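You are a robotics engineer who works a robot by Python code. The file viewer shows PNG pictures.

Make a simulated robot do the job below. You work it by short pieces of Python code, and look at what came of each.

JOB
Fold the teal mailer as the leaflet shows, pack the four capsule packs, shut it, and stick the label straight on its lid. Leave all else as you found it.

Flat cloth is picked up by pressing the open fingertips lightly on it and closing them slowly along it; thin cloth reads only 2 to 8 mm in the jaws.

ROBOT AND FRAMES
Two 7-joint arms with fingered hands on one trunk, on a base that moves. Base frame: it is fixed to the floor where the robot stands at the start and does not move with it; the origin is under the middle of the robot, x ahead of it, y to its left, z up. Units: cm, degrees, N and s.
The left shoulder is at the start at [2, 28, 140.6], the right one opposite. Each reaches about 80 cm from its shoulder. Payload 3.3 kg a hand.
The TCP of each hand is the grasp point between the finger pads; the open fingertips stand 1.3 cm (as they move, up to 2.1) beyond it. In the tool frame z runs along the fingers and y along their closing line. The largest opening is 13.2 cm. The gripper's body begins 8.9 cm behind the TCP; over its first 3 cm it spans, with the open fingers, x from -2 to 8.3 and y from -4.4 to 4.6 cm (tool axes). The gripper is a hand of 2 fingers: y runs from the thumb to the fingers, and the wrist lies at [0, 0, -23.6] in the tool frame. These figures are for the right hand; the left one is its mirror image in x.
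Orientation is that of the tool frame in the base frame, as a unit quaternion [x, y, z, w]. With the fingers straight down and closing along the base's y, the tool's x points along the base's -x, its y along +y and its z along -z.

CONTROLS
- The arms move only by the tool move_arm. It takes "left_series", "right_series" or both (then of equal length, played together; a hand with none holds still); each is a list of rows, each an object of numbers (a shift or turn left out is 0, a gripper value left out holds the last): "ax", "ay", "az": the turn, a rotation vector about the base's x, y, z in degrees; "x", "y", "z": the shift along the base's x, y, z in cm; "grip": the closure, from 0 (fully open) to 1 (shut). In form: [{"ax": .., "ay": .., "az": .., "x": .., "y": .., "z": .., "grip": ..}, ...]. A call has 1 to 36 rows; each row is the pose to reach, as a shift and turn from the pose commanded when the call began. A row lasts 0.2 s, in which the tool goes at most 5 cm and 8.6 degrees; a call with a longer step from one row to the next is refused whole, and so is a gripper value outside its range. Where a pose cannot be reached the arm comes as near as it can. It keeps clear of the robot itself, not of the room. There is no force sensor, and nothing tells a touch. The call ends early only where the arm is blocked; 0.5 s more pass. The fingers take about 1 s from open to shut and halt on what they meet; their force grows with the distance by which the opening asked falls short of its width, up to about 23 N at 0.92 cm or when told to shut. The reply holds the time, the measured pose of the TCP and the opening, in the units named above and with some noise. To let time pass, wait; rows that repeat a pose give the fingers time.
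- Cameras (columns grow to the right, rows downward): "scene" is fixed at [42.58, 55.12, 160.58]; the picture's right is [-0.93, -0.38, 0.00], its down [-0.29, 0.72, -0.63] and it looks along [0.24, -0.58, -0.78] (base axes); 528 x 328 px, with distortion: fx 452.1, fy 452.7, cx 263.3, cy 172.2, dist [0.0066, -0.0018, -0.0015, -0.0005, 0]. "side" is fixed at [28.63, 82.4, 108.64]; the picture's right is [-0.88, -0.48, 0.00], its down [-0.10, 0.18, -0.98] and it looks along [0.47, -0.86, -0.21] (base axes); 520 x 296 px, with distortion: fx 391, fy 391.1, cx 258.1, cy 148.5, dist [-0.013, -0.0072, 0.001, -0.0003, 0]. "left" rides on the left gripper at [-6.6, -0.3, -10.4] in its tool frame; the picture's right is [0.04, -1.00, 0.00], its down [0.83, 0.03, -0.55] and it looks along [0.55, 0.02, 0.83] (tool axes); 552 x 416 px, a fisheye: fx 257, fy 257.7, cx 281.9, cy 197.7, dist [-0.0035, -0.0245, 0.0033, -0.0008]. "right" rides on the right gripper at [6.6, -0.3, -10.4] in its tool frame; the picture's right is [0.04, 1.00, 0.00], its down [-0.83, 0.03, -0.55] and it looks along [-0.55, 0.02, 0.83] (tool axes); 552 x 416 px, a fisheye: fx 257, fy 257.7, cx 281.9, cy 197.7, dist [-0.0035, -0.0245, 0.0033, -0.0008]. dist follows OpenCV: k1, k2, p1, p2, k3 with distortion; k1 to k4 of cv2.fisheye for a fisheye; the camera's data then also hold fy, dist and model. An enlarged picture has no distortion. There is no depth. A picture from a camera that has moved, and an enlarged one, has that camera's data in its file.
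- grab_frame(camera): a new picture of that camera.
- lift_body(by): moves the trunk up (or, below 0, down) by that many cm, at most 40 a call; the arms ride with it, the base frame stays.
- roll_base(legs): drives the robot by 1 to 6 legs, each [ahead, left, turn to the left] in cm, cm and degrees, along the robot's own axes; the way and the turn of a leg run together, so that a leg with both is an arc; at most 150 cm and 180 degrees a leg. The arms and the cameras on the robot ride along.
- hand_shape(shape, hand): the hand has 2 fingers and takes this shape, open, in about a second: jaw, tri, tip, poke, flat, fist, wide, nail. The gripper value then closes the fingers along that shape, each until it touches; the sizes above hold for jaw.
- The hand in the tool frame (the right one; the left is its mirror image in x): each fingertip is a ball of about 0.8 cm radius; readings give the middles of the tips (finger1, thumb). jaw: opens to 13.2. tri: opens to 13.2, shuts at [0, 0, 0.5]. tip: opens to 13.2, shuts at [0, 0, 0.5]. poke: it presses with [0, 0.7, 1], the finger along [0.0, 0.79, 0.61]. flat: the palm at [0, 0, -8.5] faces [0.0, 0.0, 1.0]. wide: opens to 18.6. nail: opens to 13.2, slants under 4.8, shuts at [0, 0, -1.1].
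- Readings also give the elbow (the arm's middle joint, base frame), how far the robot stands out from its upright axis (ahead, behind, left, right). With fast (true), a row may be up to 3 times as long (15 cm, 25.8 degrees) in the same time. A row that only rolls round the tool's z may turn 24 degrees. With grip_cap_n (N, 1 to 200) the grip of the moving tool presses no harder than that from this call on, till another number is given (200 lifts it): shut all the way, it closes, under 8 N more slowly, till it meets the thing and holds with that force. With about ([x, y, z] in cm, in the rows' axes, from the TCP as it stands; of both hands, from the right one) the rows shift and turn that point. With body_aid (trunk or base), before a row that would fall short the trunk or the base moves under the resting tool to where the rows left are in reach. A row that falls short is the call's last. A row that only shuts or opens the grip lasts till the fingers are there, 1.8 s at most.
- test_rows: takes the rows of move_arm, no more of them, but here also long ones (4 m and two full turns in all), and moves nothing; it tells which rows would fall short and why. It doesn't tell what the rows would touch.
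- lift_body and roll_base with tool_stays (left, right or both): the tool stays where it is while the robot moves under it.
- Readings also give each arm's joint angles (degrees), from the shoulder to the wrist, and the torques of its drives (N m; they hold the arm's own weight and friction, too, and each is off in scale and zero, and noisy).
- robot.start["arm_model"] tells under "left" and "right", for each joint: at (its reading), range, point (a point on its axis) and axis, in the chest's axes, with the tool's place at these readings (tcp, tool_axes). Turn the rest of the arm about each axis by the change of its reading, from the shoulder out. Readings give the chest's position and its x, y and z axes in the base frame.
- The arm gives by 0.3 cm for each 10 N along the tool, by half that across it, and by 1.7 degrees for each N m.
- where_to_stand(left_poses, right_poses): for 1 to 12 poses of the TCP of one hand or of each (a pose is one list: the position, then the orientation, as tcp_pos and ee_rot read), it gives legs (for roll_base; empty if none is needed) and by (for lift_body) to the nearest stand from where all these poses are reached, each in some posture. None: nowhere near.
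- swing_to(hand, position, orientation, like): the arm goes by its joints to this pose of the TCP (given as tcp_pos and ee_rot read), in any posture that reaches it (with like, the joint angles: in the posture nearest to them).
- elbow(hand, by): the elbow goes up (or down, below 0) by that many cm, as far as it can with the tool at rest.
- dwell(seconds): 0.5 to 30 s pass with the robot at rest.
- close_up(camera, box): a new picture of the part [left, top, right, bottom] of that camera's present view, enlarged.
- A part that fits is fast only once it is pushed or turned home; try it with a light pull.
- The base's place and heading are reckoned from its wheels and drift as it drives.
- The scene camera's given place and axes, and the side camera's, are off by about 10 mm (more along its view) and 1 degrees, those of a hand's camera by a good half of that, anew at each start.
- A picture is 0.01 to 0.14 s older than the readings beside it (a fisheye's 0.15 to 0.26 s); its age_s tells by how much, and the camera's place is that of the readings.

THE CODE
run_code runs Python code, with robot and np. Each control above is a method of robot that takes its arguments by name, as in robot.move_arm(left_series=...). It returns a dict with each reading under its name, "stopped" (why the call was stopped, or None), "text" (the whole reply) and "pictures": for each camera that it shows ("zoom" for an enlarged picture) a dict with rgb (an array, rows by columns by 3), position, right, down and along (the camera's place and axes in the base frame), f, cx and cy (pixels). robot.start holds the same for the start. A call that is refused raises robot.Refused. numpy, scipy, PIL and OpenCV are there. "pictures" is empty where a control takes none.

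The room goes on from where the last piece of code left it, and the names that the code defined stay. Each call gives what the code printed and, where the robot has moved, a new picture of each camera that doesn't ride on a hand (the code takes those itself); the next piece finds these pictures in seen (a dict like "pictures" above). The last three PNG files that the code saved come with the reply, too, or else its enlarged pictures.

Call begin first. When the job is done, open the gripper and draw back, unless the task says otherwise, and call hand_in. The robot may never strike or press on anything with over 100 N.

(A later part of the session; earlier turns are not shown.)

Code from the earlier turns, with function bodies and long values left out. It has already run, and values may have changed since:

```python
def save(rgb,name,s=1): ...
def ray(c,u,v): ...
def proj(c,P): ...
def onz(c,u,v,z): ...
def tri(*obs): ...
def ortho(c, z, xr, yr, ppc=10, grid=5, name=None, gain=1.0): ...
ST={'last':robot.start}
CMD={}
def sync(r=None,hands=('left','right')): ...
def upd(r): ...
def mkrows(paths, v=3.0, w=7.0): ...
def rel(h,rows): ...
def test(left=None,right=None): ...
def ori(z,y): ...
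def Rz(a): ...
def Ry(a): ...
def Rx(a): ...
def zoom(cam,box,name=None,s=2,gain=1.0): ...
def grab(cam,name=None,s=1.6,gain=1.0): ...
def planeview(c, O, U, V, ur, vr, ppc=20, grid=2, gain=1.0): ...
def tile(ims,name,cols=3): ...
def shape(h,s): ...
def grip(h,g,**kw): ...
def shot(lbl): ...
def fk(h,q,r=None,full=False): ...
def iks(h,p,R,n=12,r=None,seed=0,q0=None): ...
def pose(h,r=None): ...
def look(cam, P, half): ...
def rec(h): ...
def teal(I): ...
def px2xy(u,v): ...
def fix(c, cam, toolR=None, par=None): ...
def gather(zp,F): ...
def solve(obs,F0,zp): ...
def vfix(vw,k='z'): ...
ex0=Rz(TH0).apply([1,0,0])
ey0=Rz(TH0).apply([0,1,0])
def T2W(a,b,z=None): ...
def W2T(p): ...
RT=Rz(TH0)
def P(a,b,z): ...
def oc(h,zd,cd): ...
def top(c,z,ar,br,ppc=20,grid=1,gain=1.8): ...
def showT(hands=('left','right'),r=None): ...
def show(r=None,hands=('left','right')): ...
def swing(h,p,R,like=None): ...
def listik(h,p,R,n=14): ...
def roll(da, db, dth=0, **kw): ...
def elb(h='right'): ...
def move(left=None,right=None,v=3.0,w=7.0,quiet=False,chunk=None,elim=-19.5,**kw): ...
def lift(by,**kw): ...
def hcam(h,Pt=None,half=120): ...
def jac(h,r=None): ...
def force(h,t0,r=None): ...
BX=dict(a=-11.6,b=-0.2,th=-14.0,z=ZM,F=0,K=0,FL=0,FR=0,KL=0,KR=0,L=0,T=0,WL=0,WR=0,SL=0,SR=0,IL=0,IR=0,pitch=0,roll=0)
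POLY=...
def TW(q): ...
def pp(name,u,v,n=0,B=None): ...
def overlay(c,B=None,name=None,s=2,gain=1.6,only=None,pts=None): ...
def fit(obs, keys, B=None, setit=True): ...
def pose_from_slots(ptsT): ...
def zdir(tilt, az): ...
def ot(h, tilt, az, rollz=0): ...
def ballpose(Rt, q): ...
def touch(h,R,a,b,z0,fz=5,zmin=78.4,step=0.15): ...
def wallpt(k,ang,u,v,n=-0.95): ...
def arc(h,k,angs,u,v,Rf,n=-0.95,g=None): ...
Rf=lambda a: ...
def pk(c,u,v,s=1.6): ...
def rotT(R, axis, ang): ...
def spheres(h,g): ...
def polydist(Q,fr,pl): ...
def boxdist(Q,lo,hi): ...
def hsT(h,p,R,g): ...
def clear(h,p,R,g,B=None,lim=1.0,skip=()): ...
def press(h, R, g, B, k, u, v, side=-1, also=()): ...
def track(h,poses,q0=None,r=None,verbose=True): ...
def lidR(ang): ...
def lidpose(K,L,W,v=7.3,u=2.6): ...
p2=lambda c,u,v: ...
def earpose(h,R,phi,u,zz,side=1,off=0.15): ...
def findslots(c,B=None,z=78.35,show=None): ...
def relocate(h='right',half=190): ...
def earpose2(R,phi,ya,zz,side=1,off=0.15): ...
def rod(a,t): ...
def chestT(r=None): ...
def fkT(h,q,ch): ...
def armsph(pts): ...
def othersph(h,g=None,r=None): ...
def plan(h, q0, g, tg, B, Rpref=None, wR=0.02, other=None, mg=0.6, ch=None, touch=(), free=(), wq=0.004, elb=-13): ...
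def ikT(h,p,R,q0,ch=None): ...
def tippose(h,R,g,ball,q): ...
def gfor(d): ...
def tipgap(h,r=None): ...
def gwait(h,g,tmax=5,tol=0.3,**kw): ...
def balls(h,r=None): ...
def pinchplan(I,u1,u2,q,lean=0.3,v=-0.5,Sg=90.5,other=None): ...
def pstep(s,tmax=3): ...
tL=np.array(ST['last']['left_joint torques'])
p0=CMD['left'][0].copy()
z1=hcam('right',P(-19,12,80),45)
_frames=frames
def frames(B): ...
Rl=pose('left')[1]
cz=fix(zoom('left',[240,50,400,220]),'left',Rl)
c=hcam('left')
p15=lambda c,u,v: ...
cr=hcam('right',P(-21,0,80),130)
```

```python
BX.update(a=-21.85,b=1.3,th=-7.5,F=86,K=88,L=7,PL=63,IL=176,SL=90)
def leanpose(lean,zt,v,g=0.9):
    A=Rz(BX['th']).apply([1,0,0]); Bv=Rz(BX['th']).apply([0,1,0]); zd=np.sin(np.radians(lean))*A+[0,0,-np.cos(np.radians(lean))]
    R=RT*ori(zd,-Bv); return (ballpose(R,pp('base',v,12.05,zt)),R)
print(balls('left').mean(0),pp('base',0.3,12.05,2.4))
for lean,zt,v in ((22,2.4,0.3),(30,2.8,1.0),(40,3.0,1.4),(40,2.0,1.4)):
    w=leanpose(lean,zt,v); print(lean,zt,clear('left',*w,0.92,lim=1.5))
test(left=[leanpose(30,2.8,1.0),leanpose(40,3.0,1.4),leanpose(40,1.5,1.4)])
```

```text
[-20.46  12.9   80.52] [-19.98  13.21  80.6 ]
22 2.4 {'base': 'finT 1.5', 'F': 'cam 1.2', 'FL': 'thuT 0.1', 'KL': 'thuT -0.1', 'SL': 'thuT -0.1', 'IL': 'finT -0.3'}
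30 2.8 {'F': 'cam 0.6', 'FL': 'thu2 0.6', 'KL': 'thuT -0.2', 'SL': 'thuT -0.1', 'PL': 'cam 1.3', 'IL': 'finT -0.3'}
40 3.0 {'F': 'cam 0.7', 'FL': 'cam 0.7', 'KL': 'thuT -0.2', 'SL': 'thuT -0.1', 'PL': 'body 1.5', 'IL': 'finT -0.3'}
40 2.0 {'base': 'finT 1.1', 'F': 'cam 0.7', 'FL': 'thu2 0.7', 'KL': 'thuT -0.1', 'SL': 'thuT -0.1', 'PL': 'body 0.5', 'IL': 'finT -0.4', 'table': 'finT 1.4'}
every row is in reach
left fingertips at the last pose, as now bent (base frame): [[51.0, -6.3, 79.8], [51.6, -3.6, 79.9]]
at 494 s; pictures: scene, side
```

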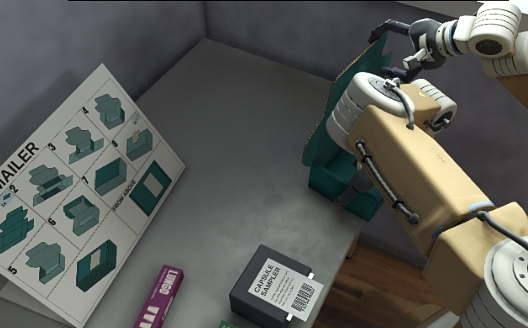

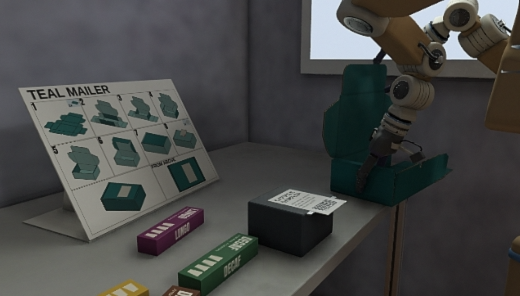

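```python
move(right=[(CMD['right'][0]-1.5*ex0+[0,0,-0.1],None)],v=0.5,quiet=True)
move(left=[(CMD['left'][0]+0.25*ey0,None,0.91)],quiet=True); upd(robot.dwell(seconds=1))
r=grip('left',1,grip_cap_n=5); upd(robot.dwell(seconds=1.5)); print(ST['last']['left_opening'],balls('left'))
m=balls('left').mean(0); R=leanpose(36,2.4,0)[1]
move(left=[(ballpose(R,m),R)],v=0.5,w=2)
zoom('side',[310,130,430,220],'b.png',2,2.4)
z1=hcam('right',P(-19,12,80),45); save(np.clip(z1['rgb']*2.0,0,255),'a.png',1.6)
save(np.clip(hcam('left')['rgb']*2.0,0,255),'c.png',1.6)
```

```text
1.19 [[-20.6   12.    80.42]
 [-20.5   14.33  80.55]]
left T [-20.82  13.25  80.93] err [0.01 0.05 0.05] rerr 0.3 z [ 0.58 -0.07 -0.81] open 1.19 elb [-26.  26. 118.] q [85, -11, -124, 90, -80, -35, 131]
at 502 s; pictures: scene, side, b.png, a.png, c.png
```

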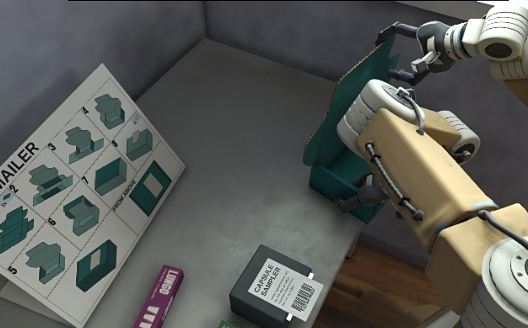

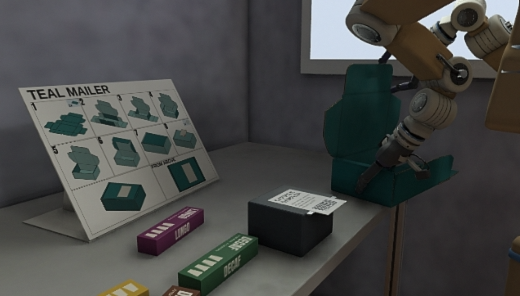

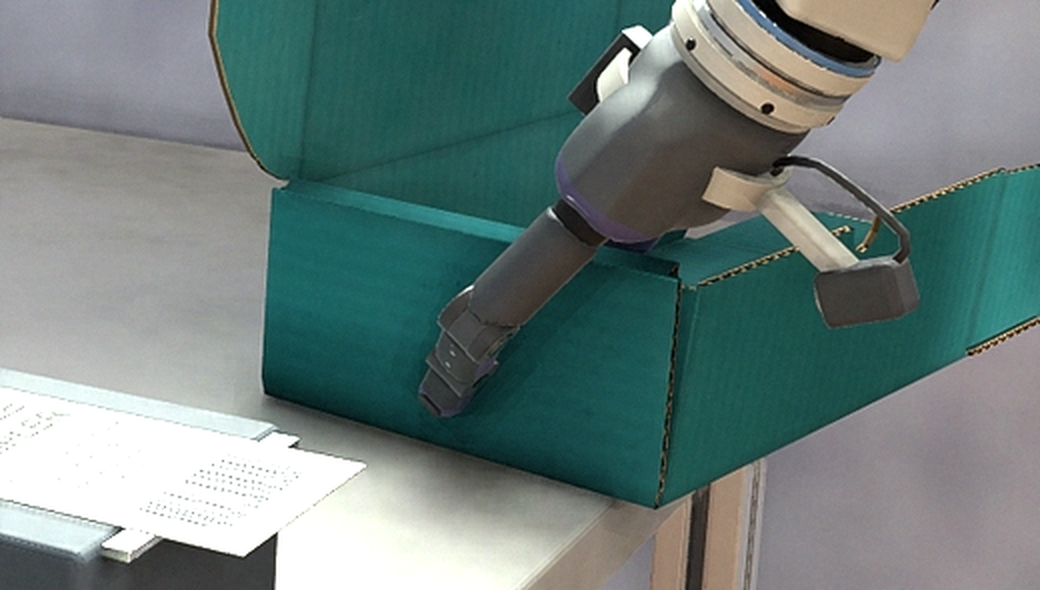

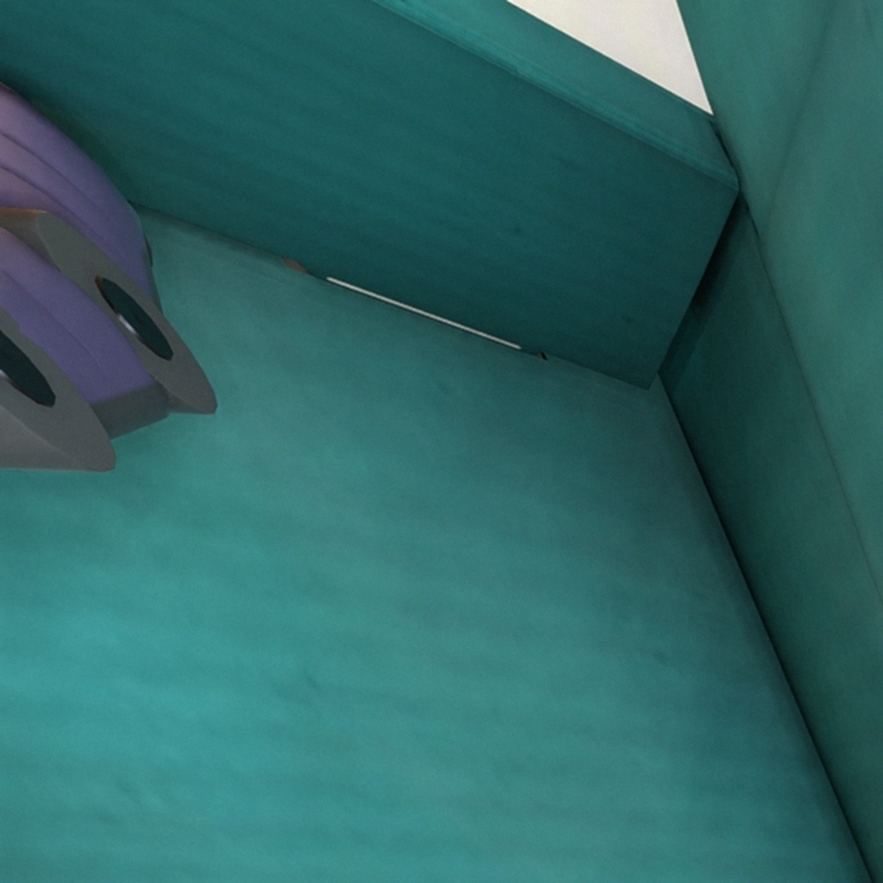

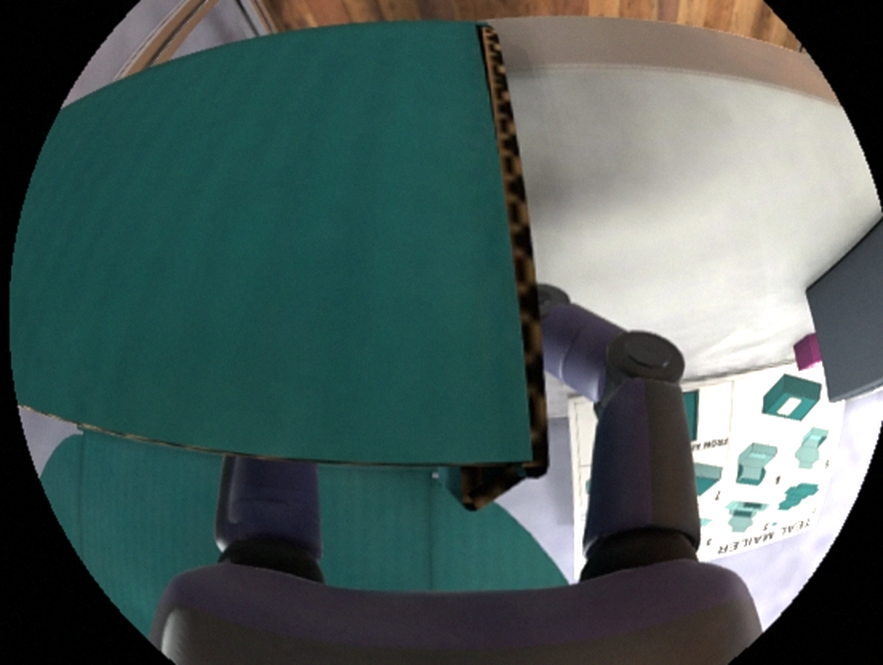

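```python
r=grip('left',1,grip_cap_n=10); upd(robot.dwell(seconds=1)); print(ST['last']['left_opening'])
tL=np.array(ST['last']['left_joint torques'])
move(left=[(CMD['left'][0]-[0,0,0.3],None)],quiet=True); print(force('left',tL),balls('left'))
BX.update(a=-22.6,b=1.3,th=-11)
cr=hcam('right',P(-23,-3,79),110); overlay(cr,name='a.png',gain=2)
cs=fix(zoom('scene',[280,10,460,240]),'scene'); overlay(cs,name='b.png')
```

```text
0.98
[ 1.32 -0.21 -5.25] [[-20.46  12.29  80.44]
 [-20.15  14.34  80.47]]
at 505 s; pictures: scene, side, a.png, b.png
```

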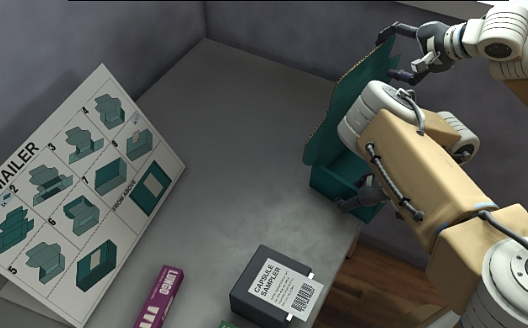

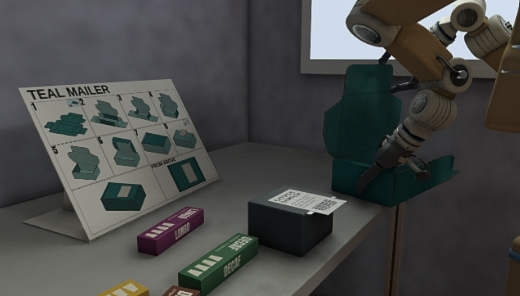

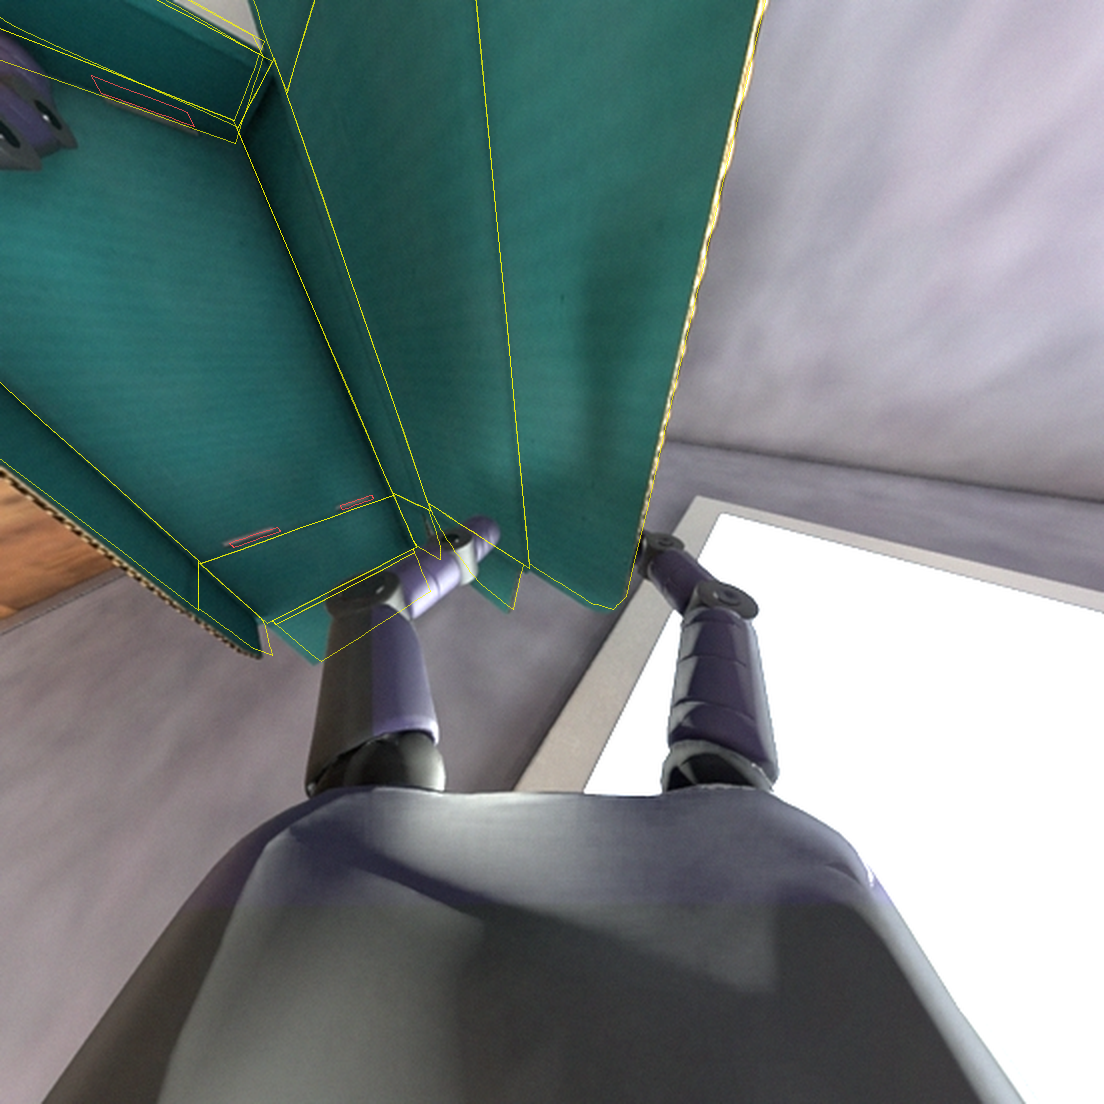

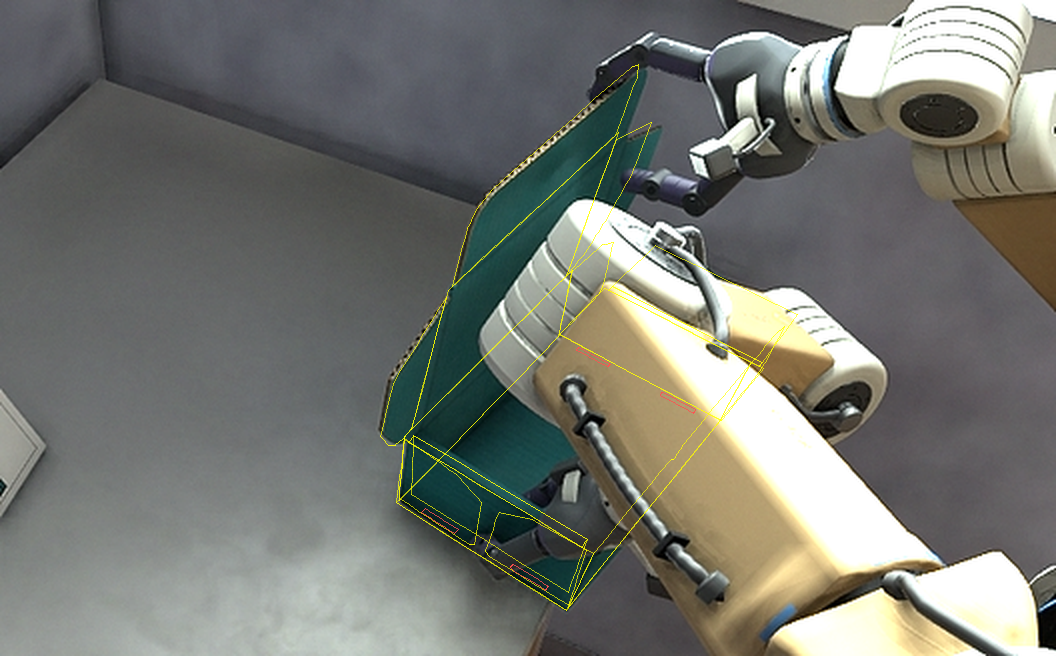

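```python
m=W2T(CMD['left'][0]+CMD['left'][1].apply([0,0,0.48])); R=leanpose(42,2.4,0)[1]; A=Rz(BX['th']).apply([1,0,0])
dvec=0.55*A+np.array([0,0,-1.0])
t=test(left=[(ballpose(R,m),R),(ballpose(R,m+2*dvec),R)])
if 'every row' in t['text']:
    move(left=[(ballpose(R,m),R)],v=0.5,w=2); tL=np.array(ST['last']['left_joint torques'])
    for d in np.arange(0.2,2.3,0.2):
        move(left=[(ballpose(R,m+d*dvec),R)],quiet=True); f=force('left',tL); b=balls('left'); print('%.1f'%d,f,b.ravel(),ST['last']['left_opening'])
        if -f[2]>24 or b[:,2].min()<79.3: break
    zoom('side',[310,130,430,220],'b.png',2,2.4)
    z1=hcam('right',P(-19,12,80),45); save(np.clip(z1['rgb']*2.0,0,255),'a.png',1.6)
    save(np.clip(hcam('left')['rgb']*2.0,0,255),'c.png',1.6)
```

```text
every row is in reach
left fingertips at the last pose, as now bent (base frame): [[50.4, -6.0, 78.3], [51.0, -4.1, 78.3]]
left T [-20.54  13.35  80.67] err [0.33 0.13 0.13] rerr 0.1 z [ 0.66 -0.13 -0.74] open 0.94 elb [-28.  25. 116.] q [82, -14, -129, 90, -83, -42, 137]
0.2 [ 4.02 -1.49 -6.92] [-20.61  12.12  80.2  -20.28  14.16  80.23] 0.92
0.4 [ 3.63 -3.17 -8.9 ] [-20.55  12.18  80.19 -20.24  14.14  80.24] 0.97
0.6 [  4.25  -2.71 -11.41] [-20.41  12.05  80.1  -20.09  14.    80.15] 0.99
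0.8 [  5.22  -1.94 -13.14] [-20.49  12.05  79.83 -20.16  14.    79.88] 1.04
1.0 [  7.72  -3.08 -17.59] [-20.53  12.1   79.9  -20.21  14.06  79.82] 1.11
1.2 [ 10.57  -3.63 -22.15] [-20.5   12.01  80.05 -20.18  13.96  79.97] 1.11
1.4 [ 10.42  -4.94 -23.08] [-20.35  12.03  79.7  -19.94  14.08  79.69] 1.12
1.6 [ 11.33  -5.55 -23.96] [-20.24  12.07  79.6  -19.85  14.05  79.62] 1.11
1.8 [ 14.69  -7.75 -31.95] [-20.23  12.05  79.55 -19.84  14.03  79.57] 1.12
at 512 s; pictures: scene, side, b.png, a.png, c.png
```

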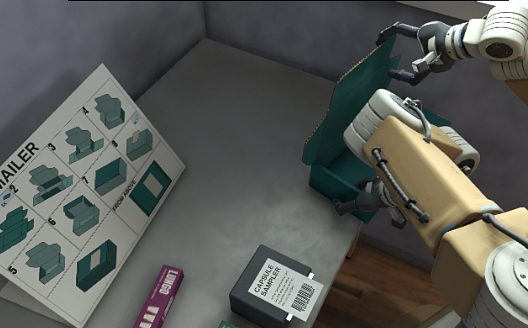

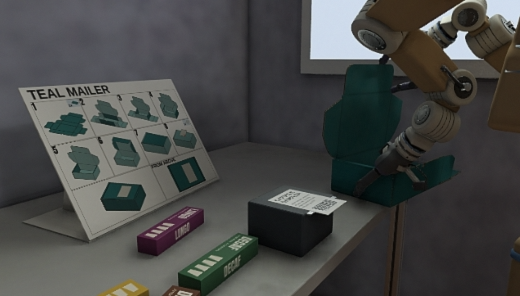

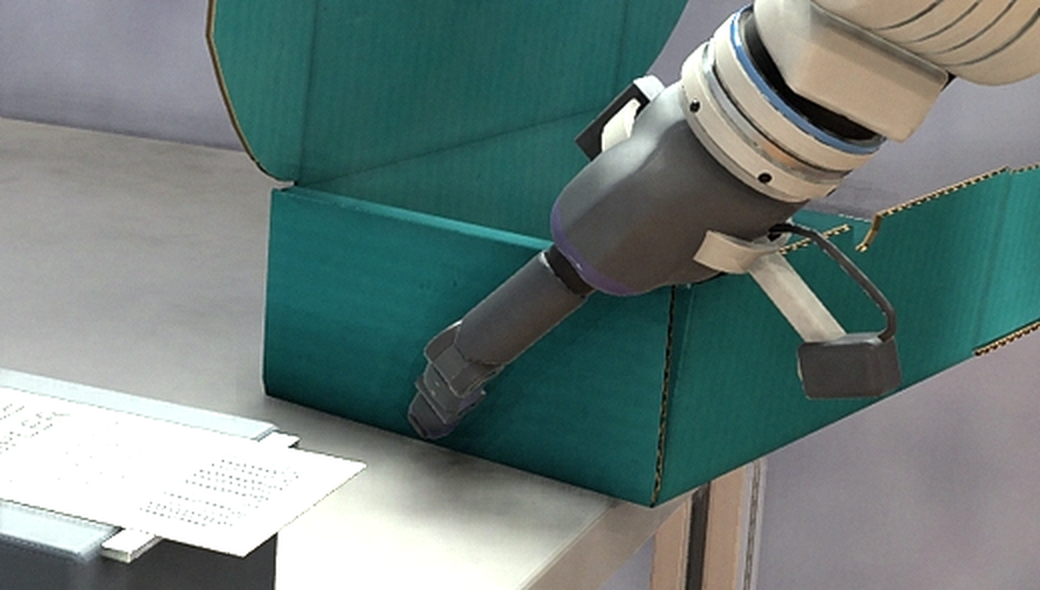

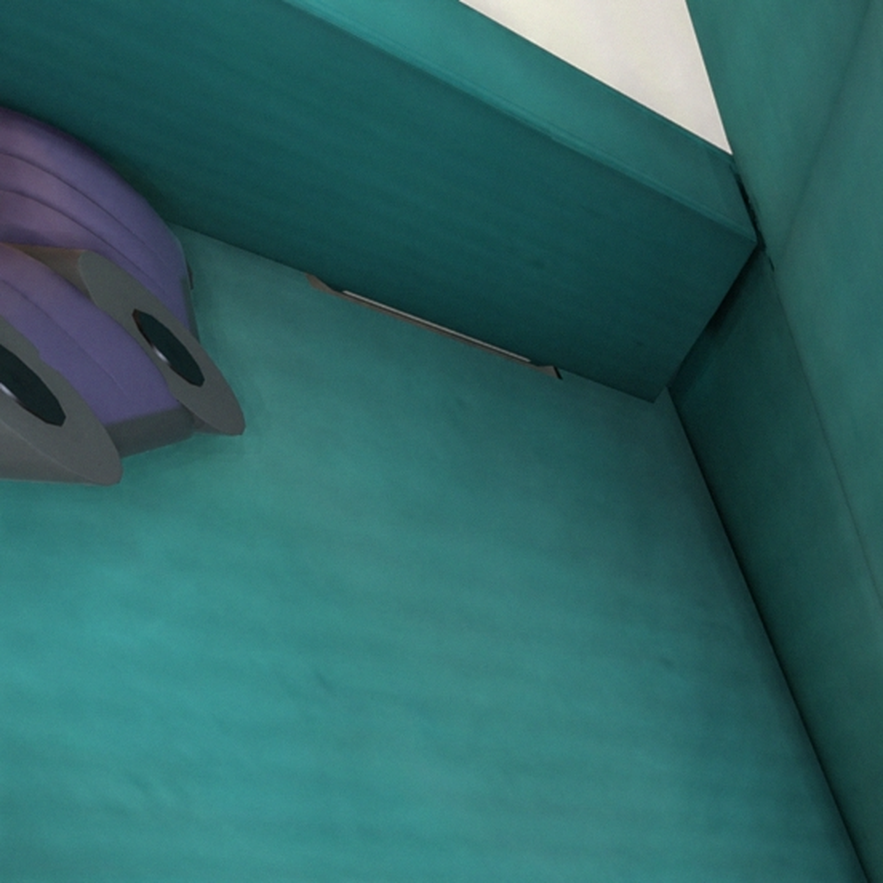

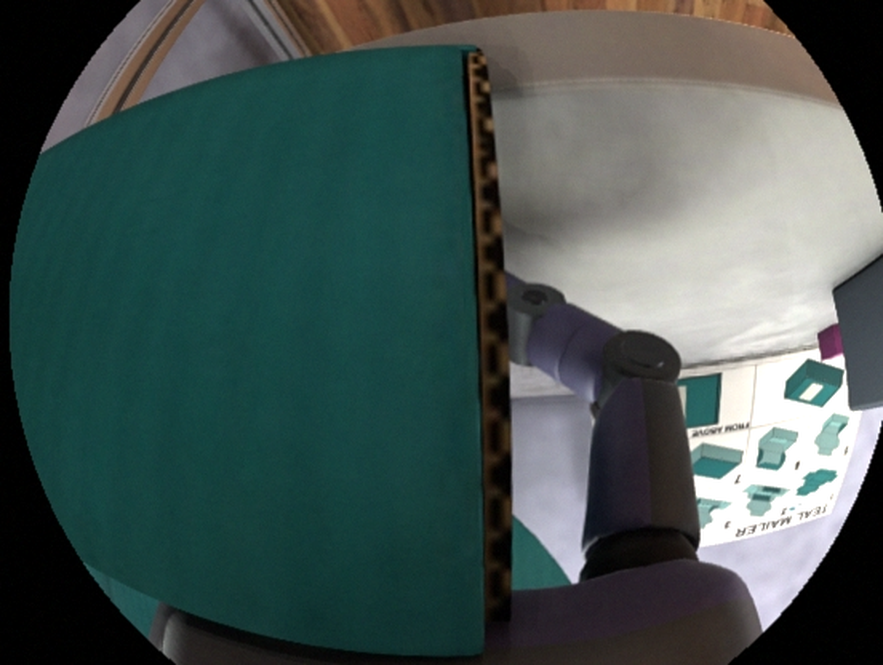

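```python
import inspect
print(POLY)
print(dvec,m,W2T(CMD['left'][0]))
```

```text
{'base': [(-7.95, -12.45), (7.95, -12.45), (7.95, 12.45), (-7.95, 12.45)], 'F': [(0, -12.15), (7.8, -12.15), (7.8, -1), (6.8, 0), (7.8, 1), (7.8, 12.15), (0, 12.15)], 'K': [(0, -12.15), (7.85, -12.15), (7.85, 12.15), (0, 12.15)], 'L': [(0, -11.25), (15.4, -11.25), (15.4, 11.25), (0, 11.25)], 'T': [(0, -10.8), (5.3, -10.8), (6.7, -10.2), (7.25, -8.8), (7.25, 8.8), (6.7, 10.2), (5.3, 10.8), (0, 10.8)], 'FL': [(0, 0.3), (7.0, 0.3), (7.5, 0.7), (7.5, 6.0), (5, 7.3), (0, 7.55)], 'KL': [(0, 0.3), (7.0, 0.3), (7.5, 0.7), (7.5, 6.0), (5, 7.3), (0, 7.55)], 'WL': [(0, 0.1), (1.2, 0.3), (3, 1.3), (4.7, 3.1), (6.85, 6.6), (6.85, 12.4), (0, 14.7)], 'SL': [(0, -8), (7.9, -8), (7.9, 8), (0, 8)], 'PL': [(0, -7.6), (0.65, -7.6), (0.65, 7.6), (0, 7.6)], 'IL': [(0, -7.6), (7.65, -7.35), (7.65, 7.35), (0, 7.6)], 'FR': [(0, 0.3), (7.0, 0.3), (7.5, 0.7), (7.5, 6.0), (5, 7.3), (0, 7.55)], 'KR': [(0, 0.3), (7.0, 0.3), (7.5, 0.7), (7.5, 6.0), (5, 7.3), (0, 7.55)], 'WR': [(0, 0.1), (1.2, 0.3), (3, 1.3), (4.7, 3.1), (6.85, 6.6), (6.85, 12.4), (0, 14.7)], 'SR': [(0, -8), (7.9, -8), (7.9, 8), (0, 8)], 'PR': [(0, -7.6), (0.65, -7.6), (0.65, 7.6), (0, 7.6)], 'IR': [(0, -7.6), (7.65, -7.35), (7.65, 7.35), (0, 7.6)]}
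[ 0.54 -0.1  -1.  ] [-20.55  13.17  80.19] [-19.9   13.04  78.74]
at 512 s; pictures: none, as the robot has not moved
```

```python
p0=CMD['left'][0].copy(); Rl=CMD['left'][1]
dv=RT.apply(dvec)
move(left=[(p0-1.3*dv,Rl,None)],v=0.4)
print(force('left',tL), balls('left'))
c=hcam('left'); save(np.clip(c['rgb']*1.4,0,255),'a.png',1.8)
c2=hcam('right'); save(np.clip(c2['rgb']*1.4,0,255),'b.png',1.8)
```

```text
left T [-20.48  13.18  80.06] err [0.12 0.   0.02] rerr 0.4 z [ 0.65 -0.12 -0.75] open 0.98 elb [-28.  26. 116.] q [82, -14, -129, 89, -82, -42, 134]
[-1.41 -0.48  0.86] [[-20.41  12.15  79.81]
 [-20.04  14.2   79.81]]
at 514 s; pictures: scene, side, a.png, b.png
```

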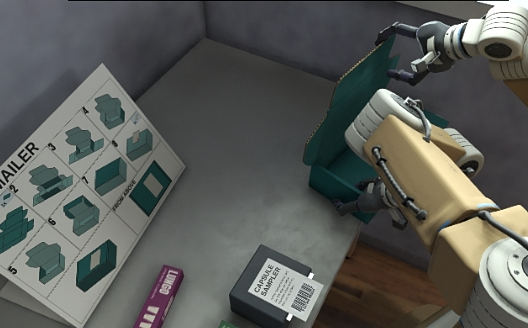

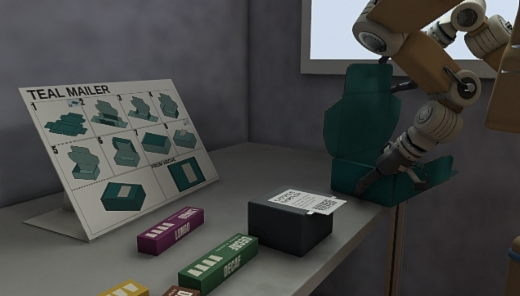

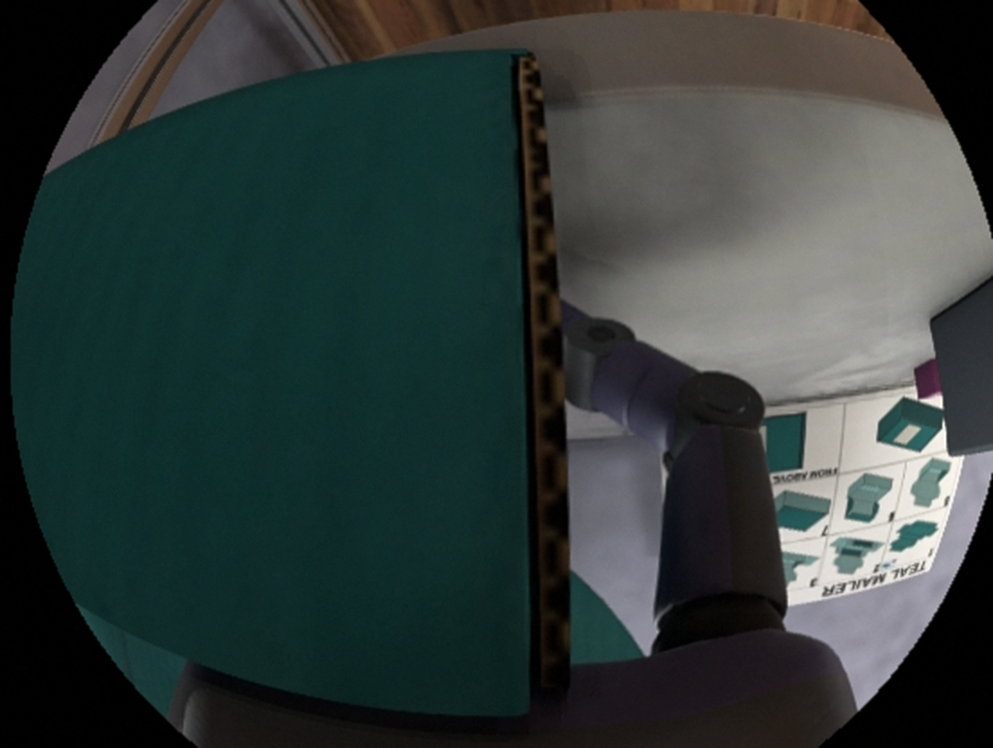

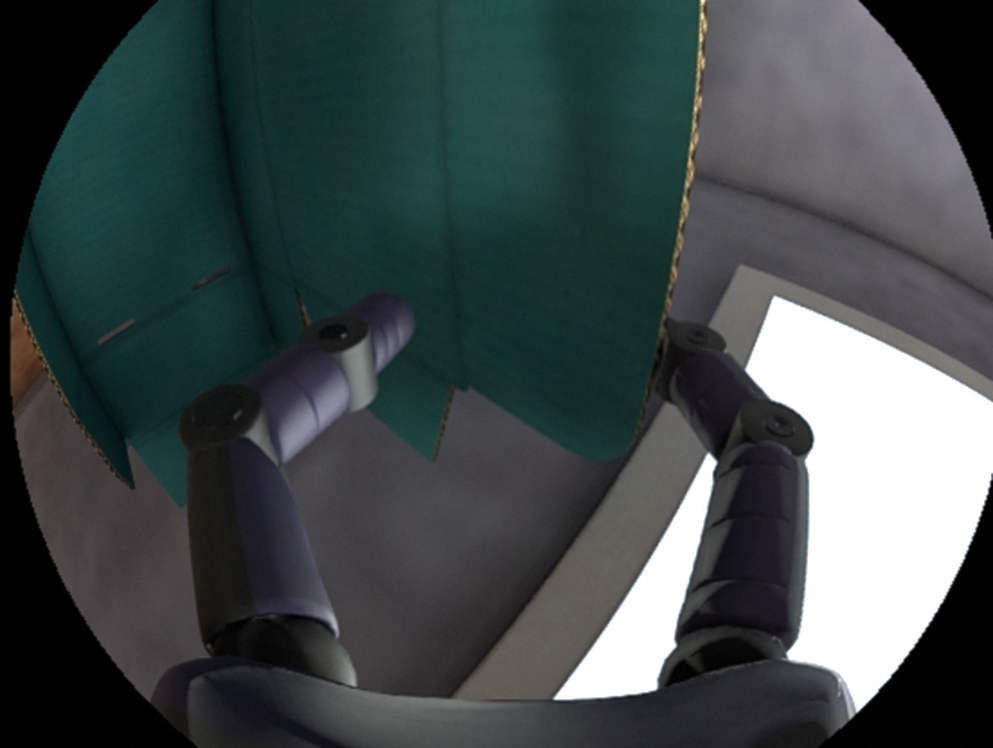

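```python
z0=zoom('scene',[295,140,395,228],'a.png',2,2.0)
gwait('left',0.8,tmax=3)
print(balls('left'), force('left',tL))
z1=zoom('scene',[295,140,395,228],'b.png',2,2.0)
z2=zoom('side',[320,140,440,215],'c.png',2,2.2)
```

```text
g 0.80 gap 4.13 want 4.23 after 0.0 s [[0.02, 2.03, 0.46], [-0.02, -2.1, 0.43]]
[[-20.61  11.25  79.77]
 [-19.88  15.31  79.77]] [-0.34 -0.98  0.95]
at 515 s; pictures: scene, side, a.png, b.png, c.png
```

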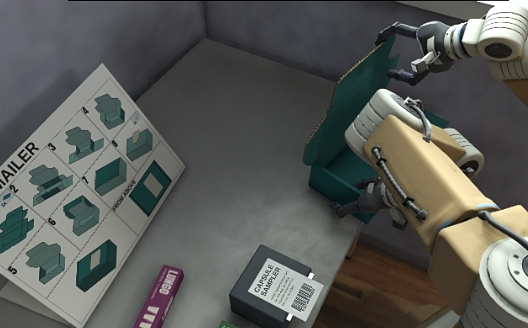

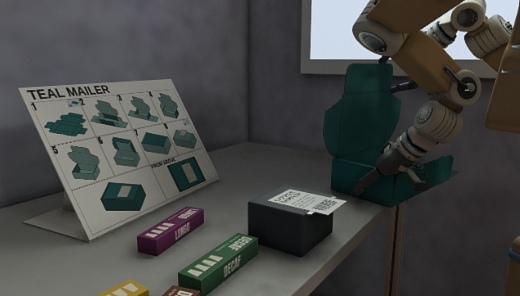

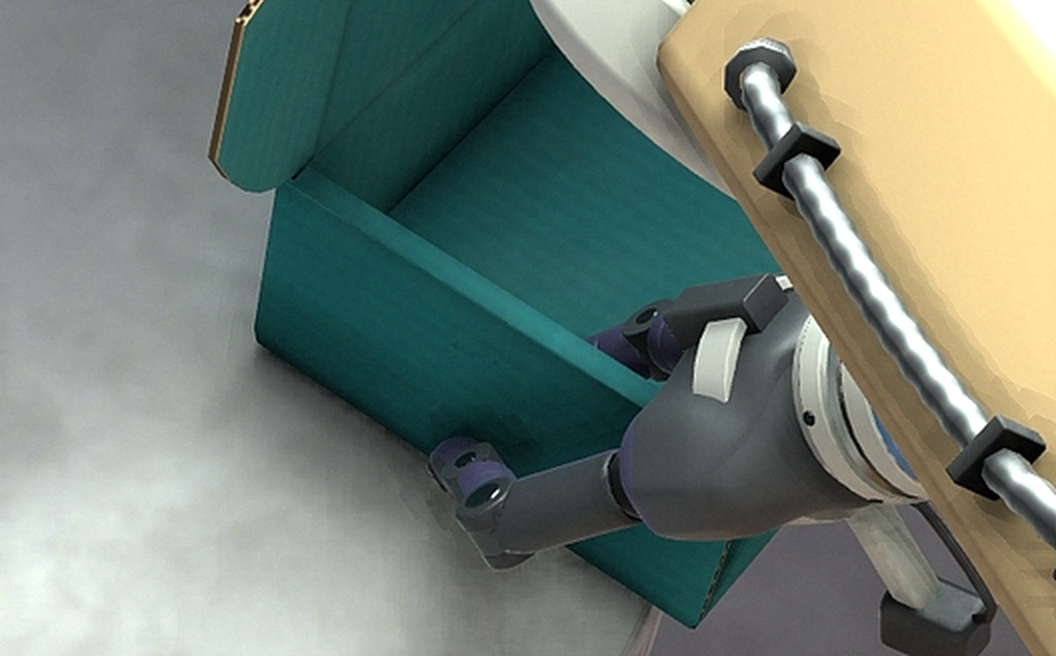

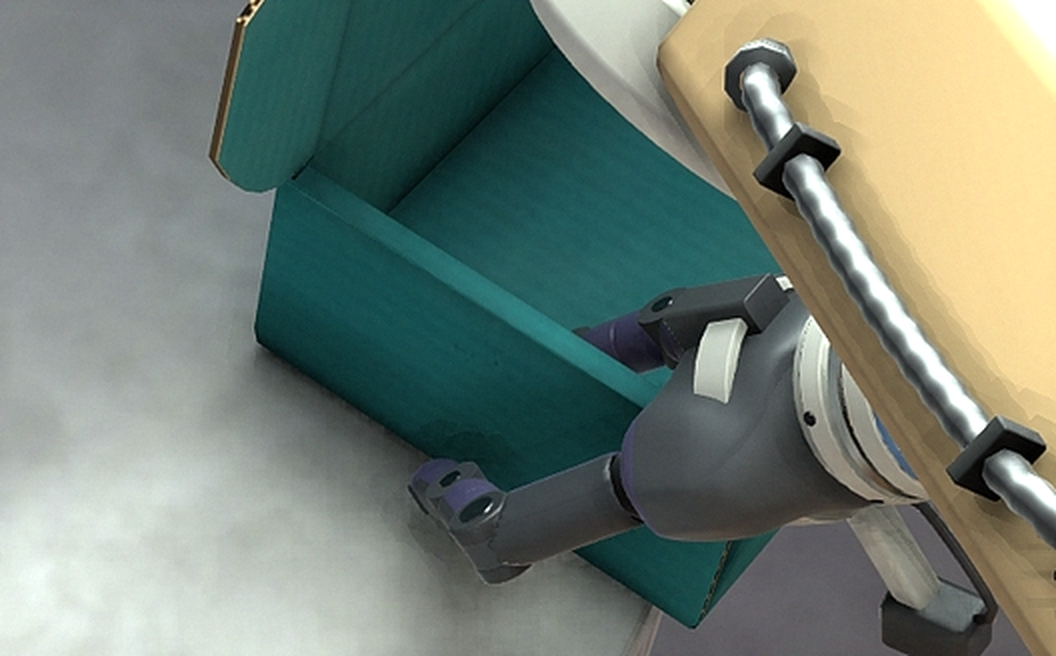

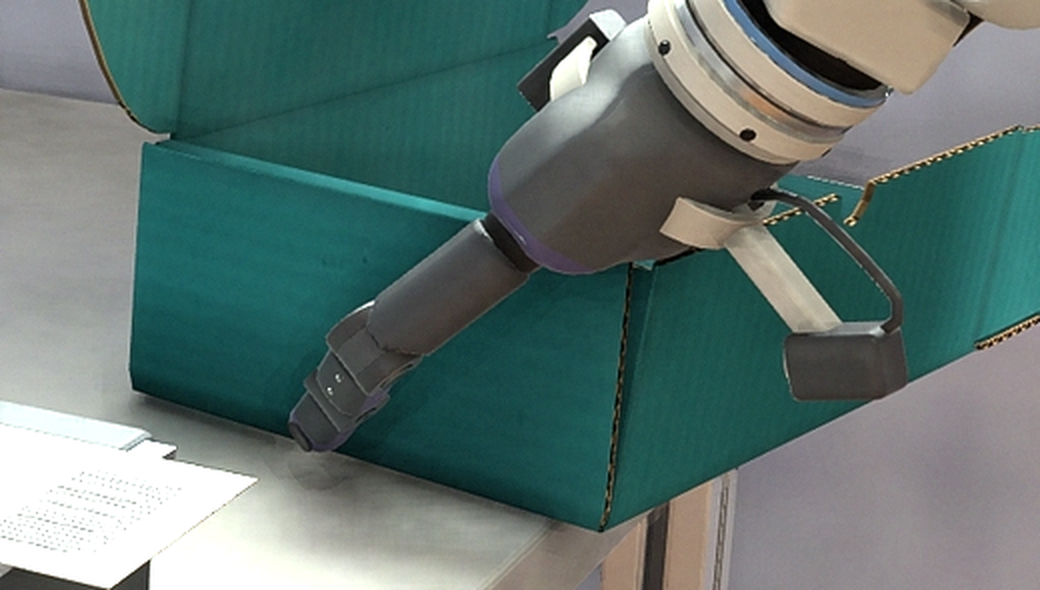

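```python
gwait('left',0.5,tmax=3)
print(balls('left'), force('left',tL))
z1=zoom('scene',[295,140,395,228],'b.png',2,2.0)
c=hcam('left'); save(np.clip(c['rgb']*1.4,0,255),'a.png',1.8)
```

```text
g 0.50 gap 8.23 want 8.15 after 0.0 s [[-0.01, 4.07, 0.55], [-0.02, -4.16, 0.47]]
[[-20.96   9.24  79.68]
 [-19.47  17.33  79.74]] [-0.89 -0.89  1.68]
at 516 s; pictures: scene, side, b.png, a.png
```

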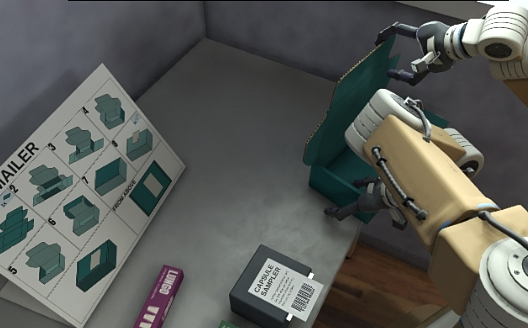

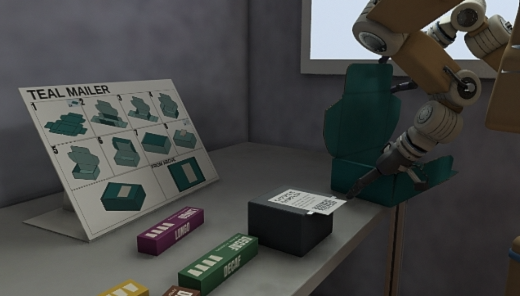

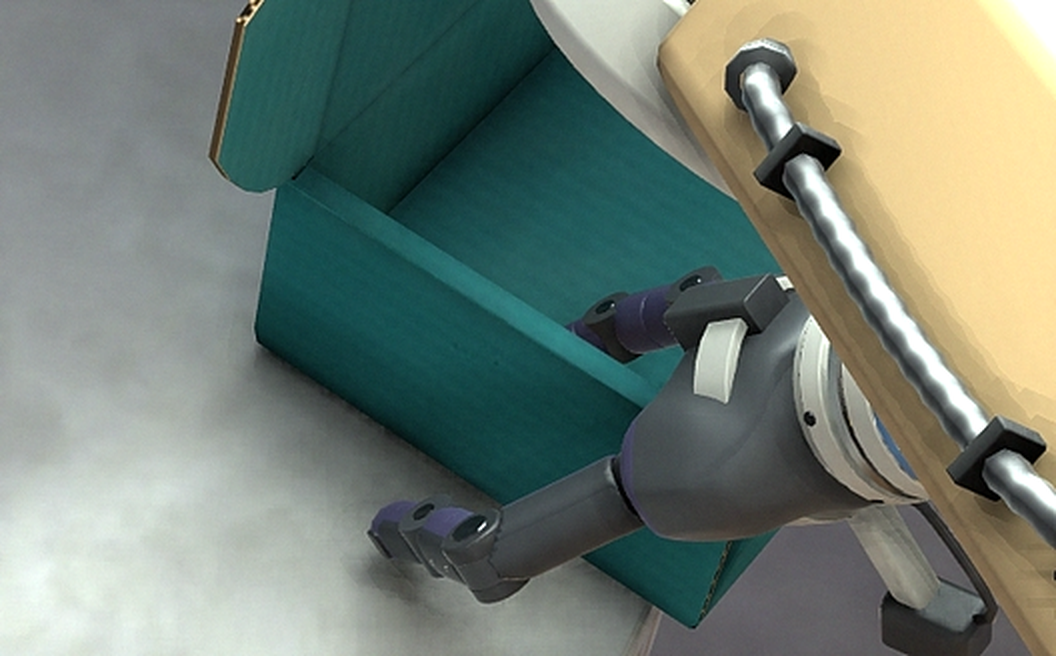

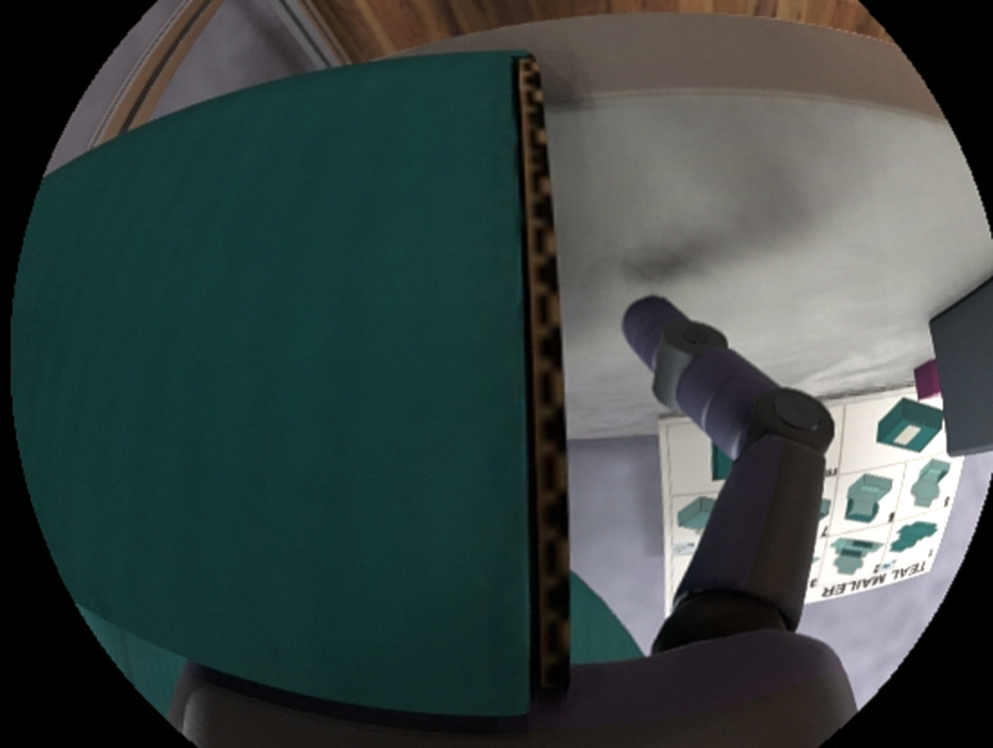

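```python
BX['PL']=None; BX['IL']=180
gwait('left',0.8,tmax=2); grip('left',1.0,grip_cap_n=15); upd(robot.dwell(seconds=0.5)); print(balls('left'),force('left',tL))
pr,Rk=CMD['right']
A=RT.apply(Rz(BX['th']).apply([1,0,0]))
print(balls('right'), W2T(pr))
move(right=[(pr+3*A,Rk,None)],v=0.8)
print(balls('right'))
z2=zoom('side',[300,40,480,215],'c.png',1.5,2.2)
c2=hcam('right'); overlay(c2,name='b.png',s=1.8,gain=1.4)
```

```text
   g 0.80 gap 4.07 want 4.23 after 0.0 s [[-0.01, 1.93, 0.48], [0.02, -2.14, 0.43]]
[[-20.4   12.15  79.63]
 [-20.08  14.22  79.75]] [-1.26 -0.8   2.2 ]
[[-16.63  -6.29 107.21]
 [-20.63  -5.22 102.13]] [-19.13  -5.57 105.02]
right T [-16.09  -6.37 104.98] err [ 0.1  -0.23 -0.04] rerr 0.3 z [ 0.75 -0.22 -0.62] open 4.93 elb [-54.  -9. 103.] q [44, -5, -38, 100, -2, -90, 30]
[[-13.7   -7.01 107.13]
 [-17.73  -5.94 102.06]]
at 521 s; pictures: scene, side, c.png, b.png
```

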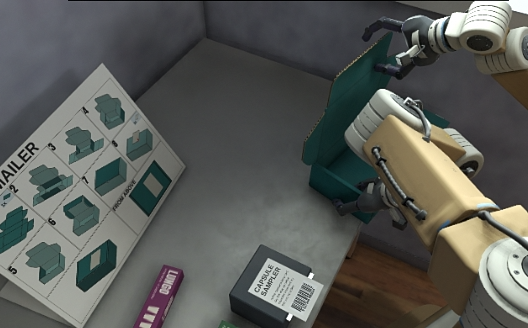

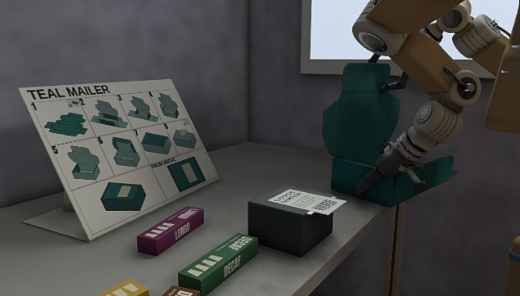

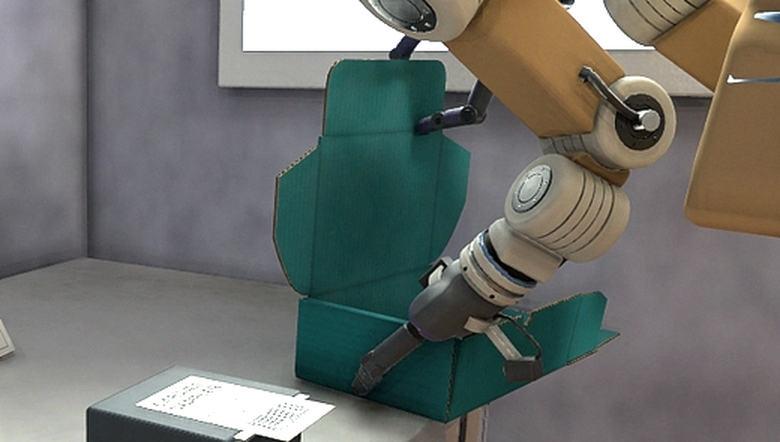

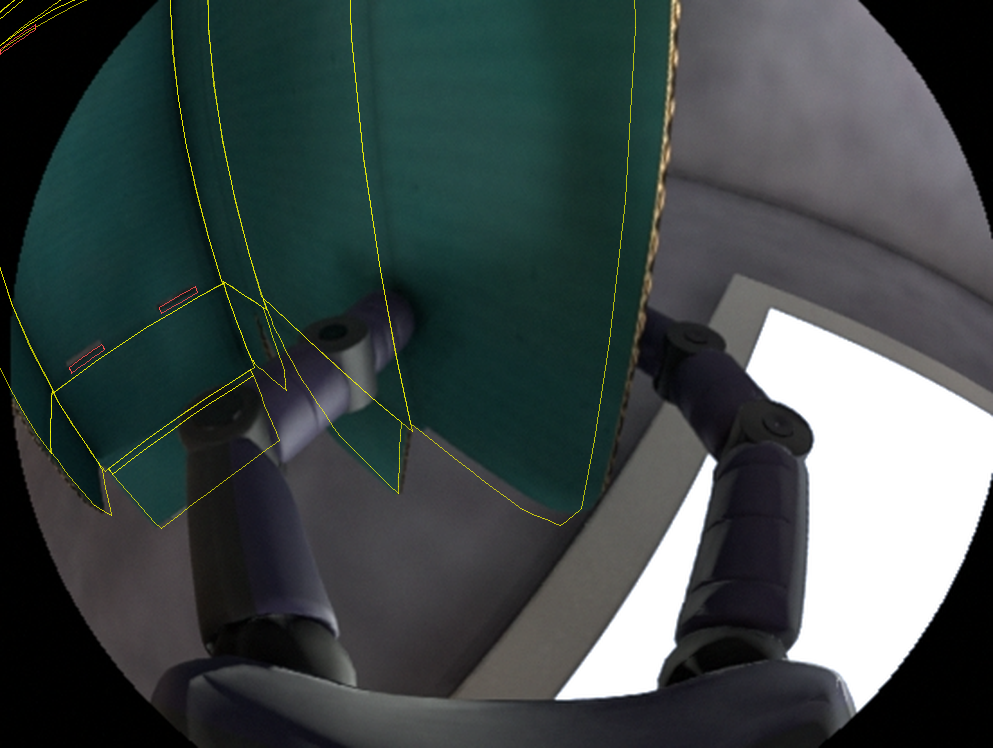

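```python
pr,Rk=CMD['right']
up=np.array([0,0,1.])
move(right=[(pr-1.2*A+0.5*up,Rk,None),(pr-1.8*A+3.6*up,Rk,None)],v=1.0)
print(balls('right'))
move(right=[(pr-7*A+3.6*up,Rk,None)],v=1.2)
print(balls('right'))
z2=zoom('side',[300,40,480,215],'c.png',1.5,2.2)
c2=hcam('right'); overlay(c2,name='b.png',s=1.8,gain=1.4)
```

```text
right T [-17.76  -5.75 108.52] err [ 0.19  0.04 -0.1 ] rerr 0.3 z [ 0.76 -0.21 -0.62] open 4.92 elb [-53.  -8. 104.] q [46, -7, -35, 106, -2, -98, 28]
[[-15.38  -6.39 110.68]
 [-19.39  -5.33 105.6 ]]
right T [-22.94  -4.83 108.71] err [ 0.12 -0.03  0.09] rerr 0.2 z [ 0.76 -0.22 -0.62] open 4.92 elb [-55.  -8. 102.] q [42, -4, -38, 119, -3, -106, 30]
[[-20.56  -5.47 110.87]
 [-24.57  -4.4  105.79]]
at 525 s; pictures: scene, side, c.png, b.png
```

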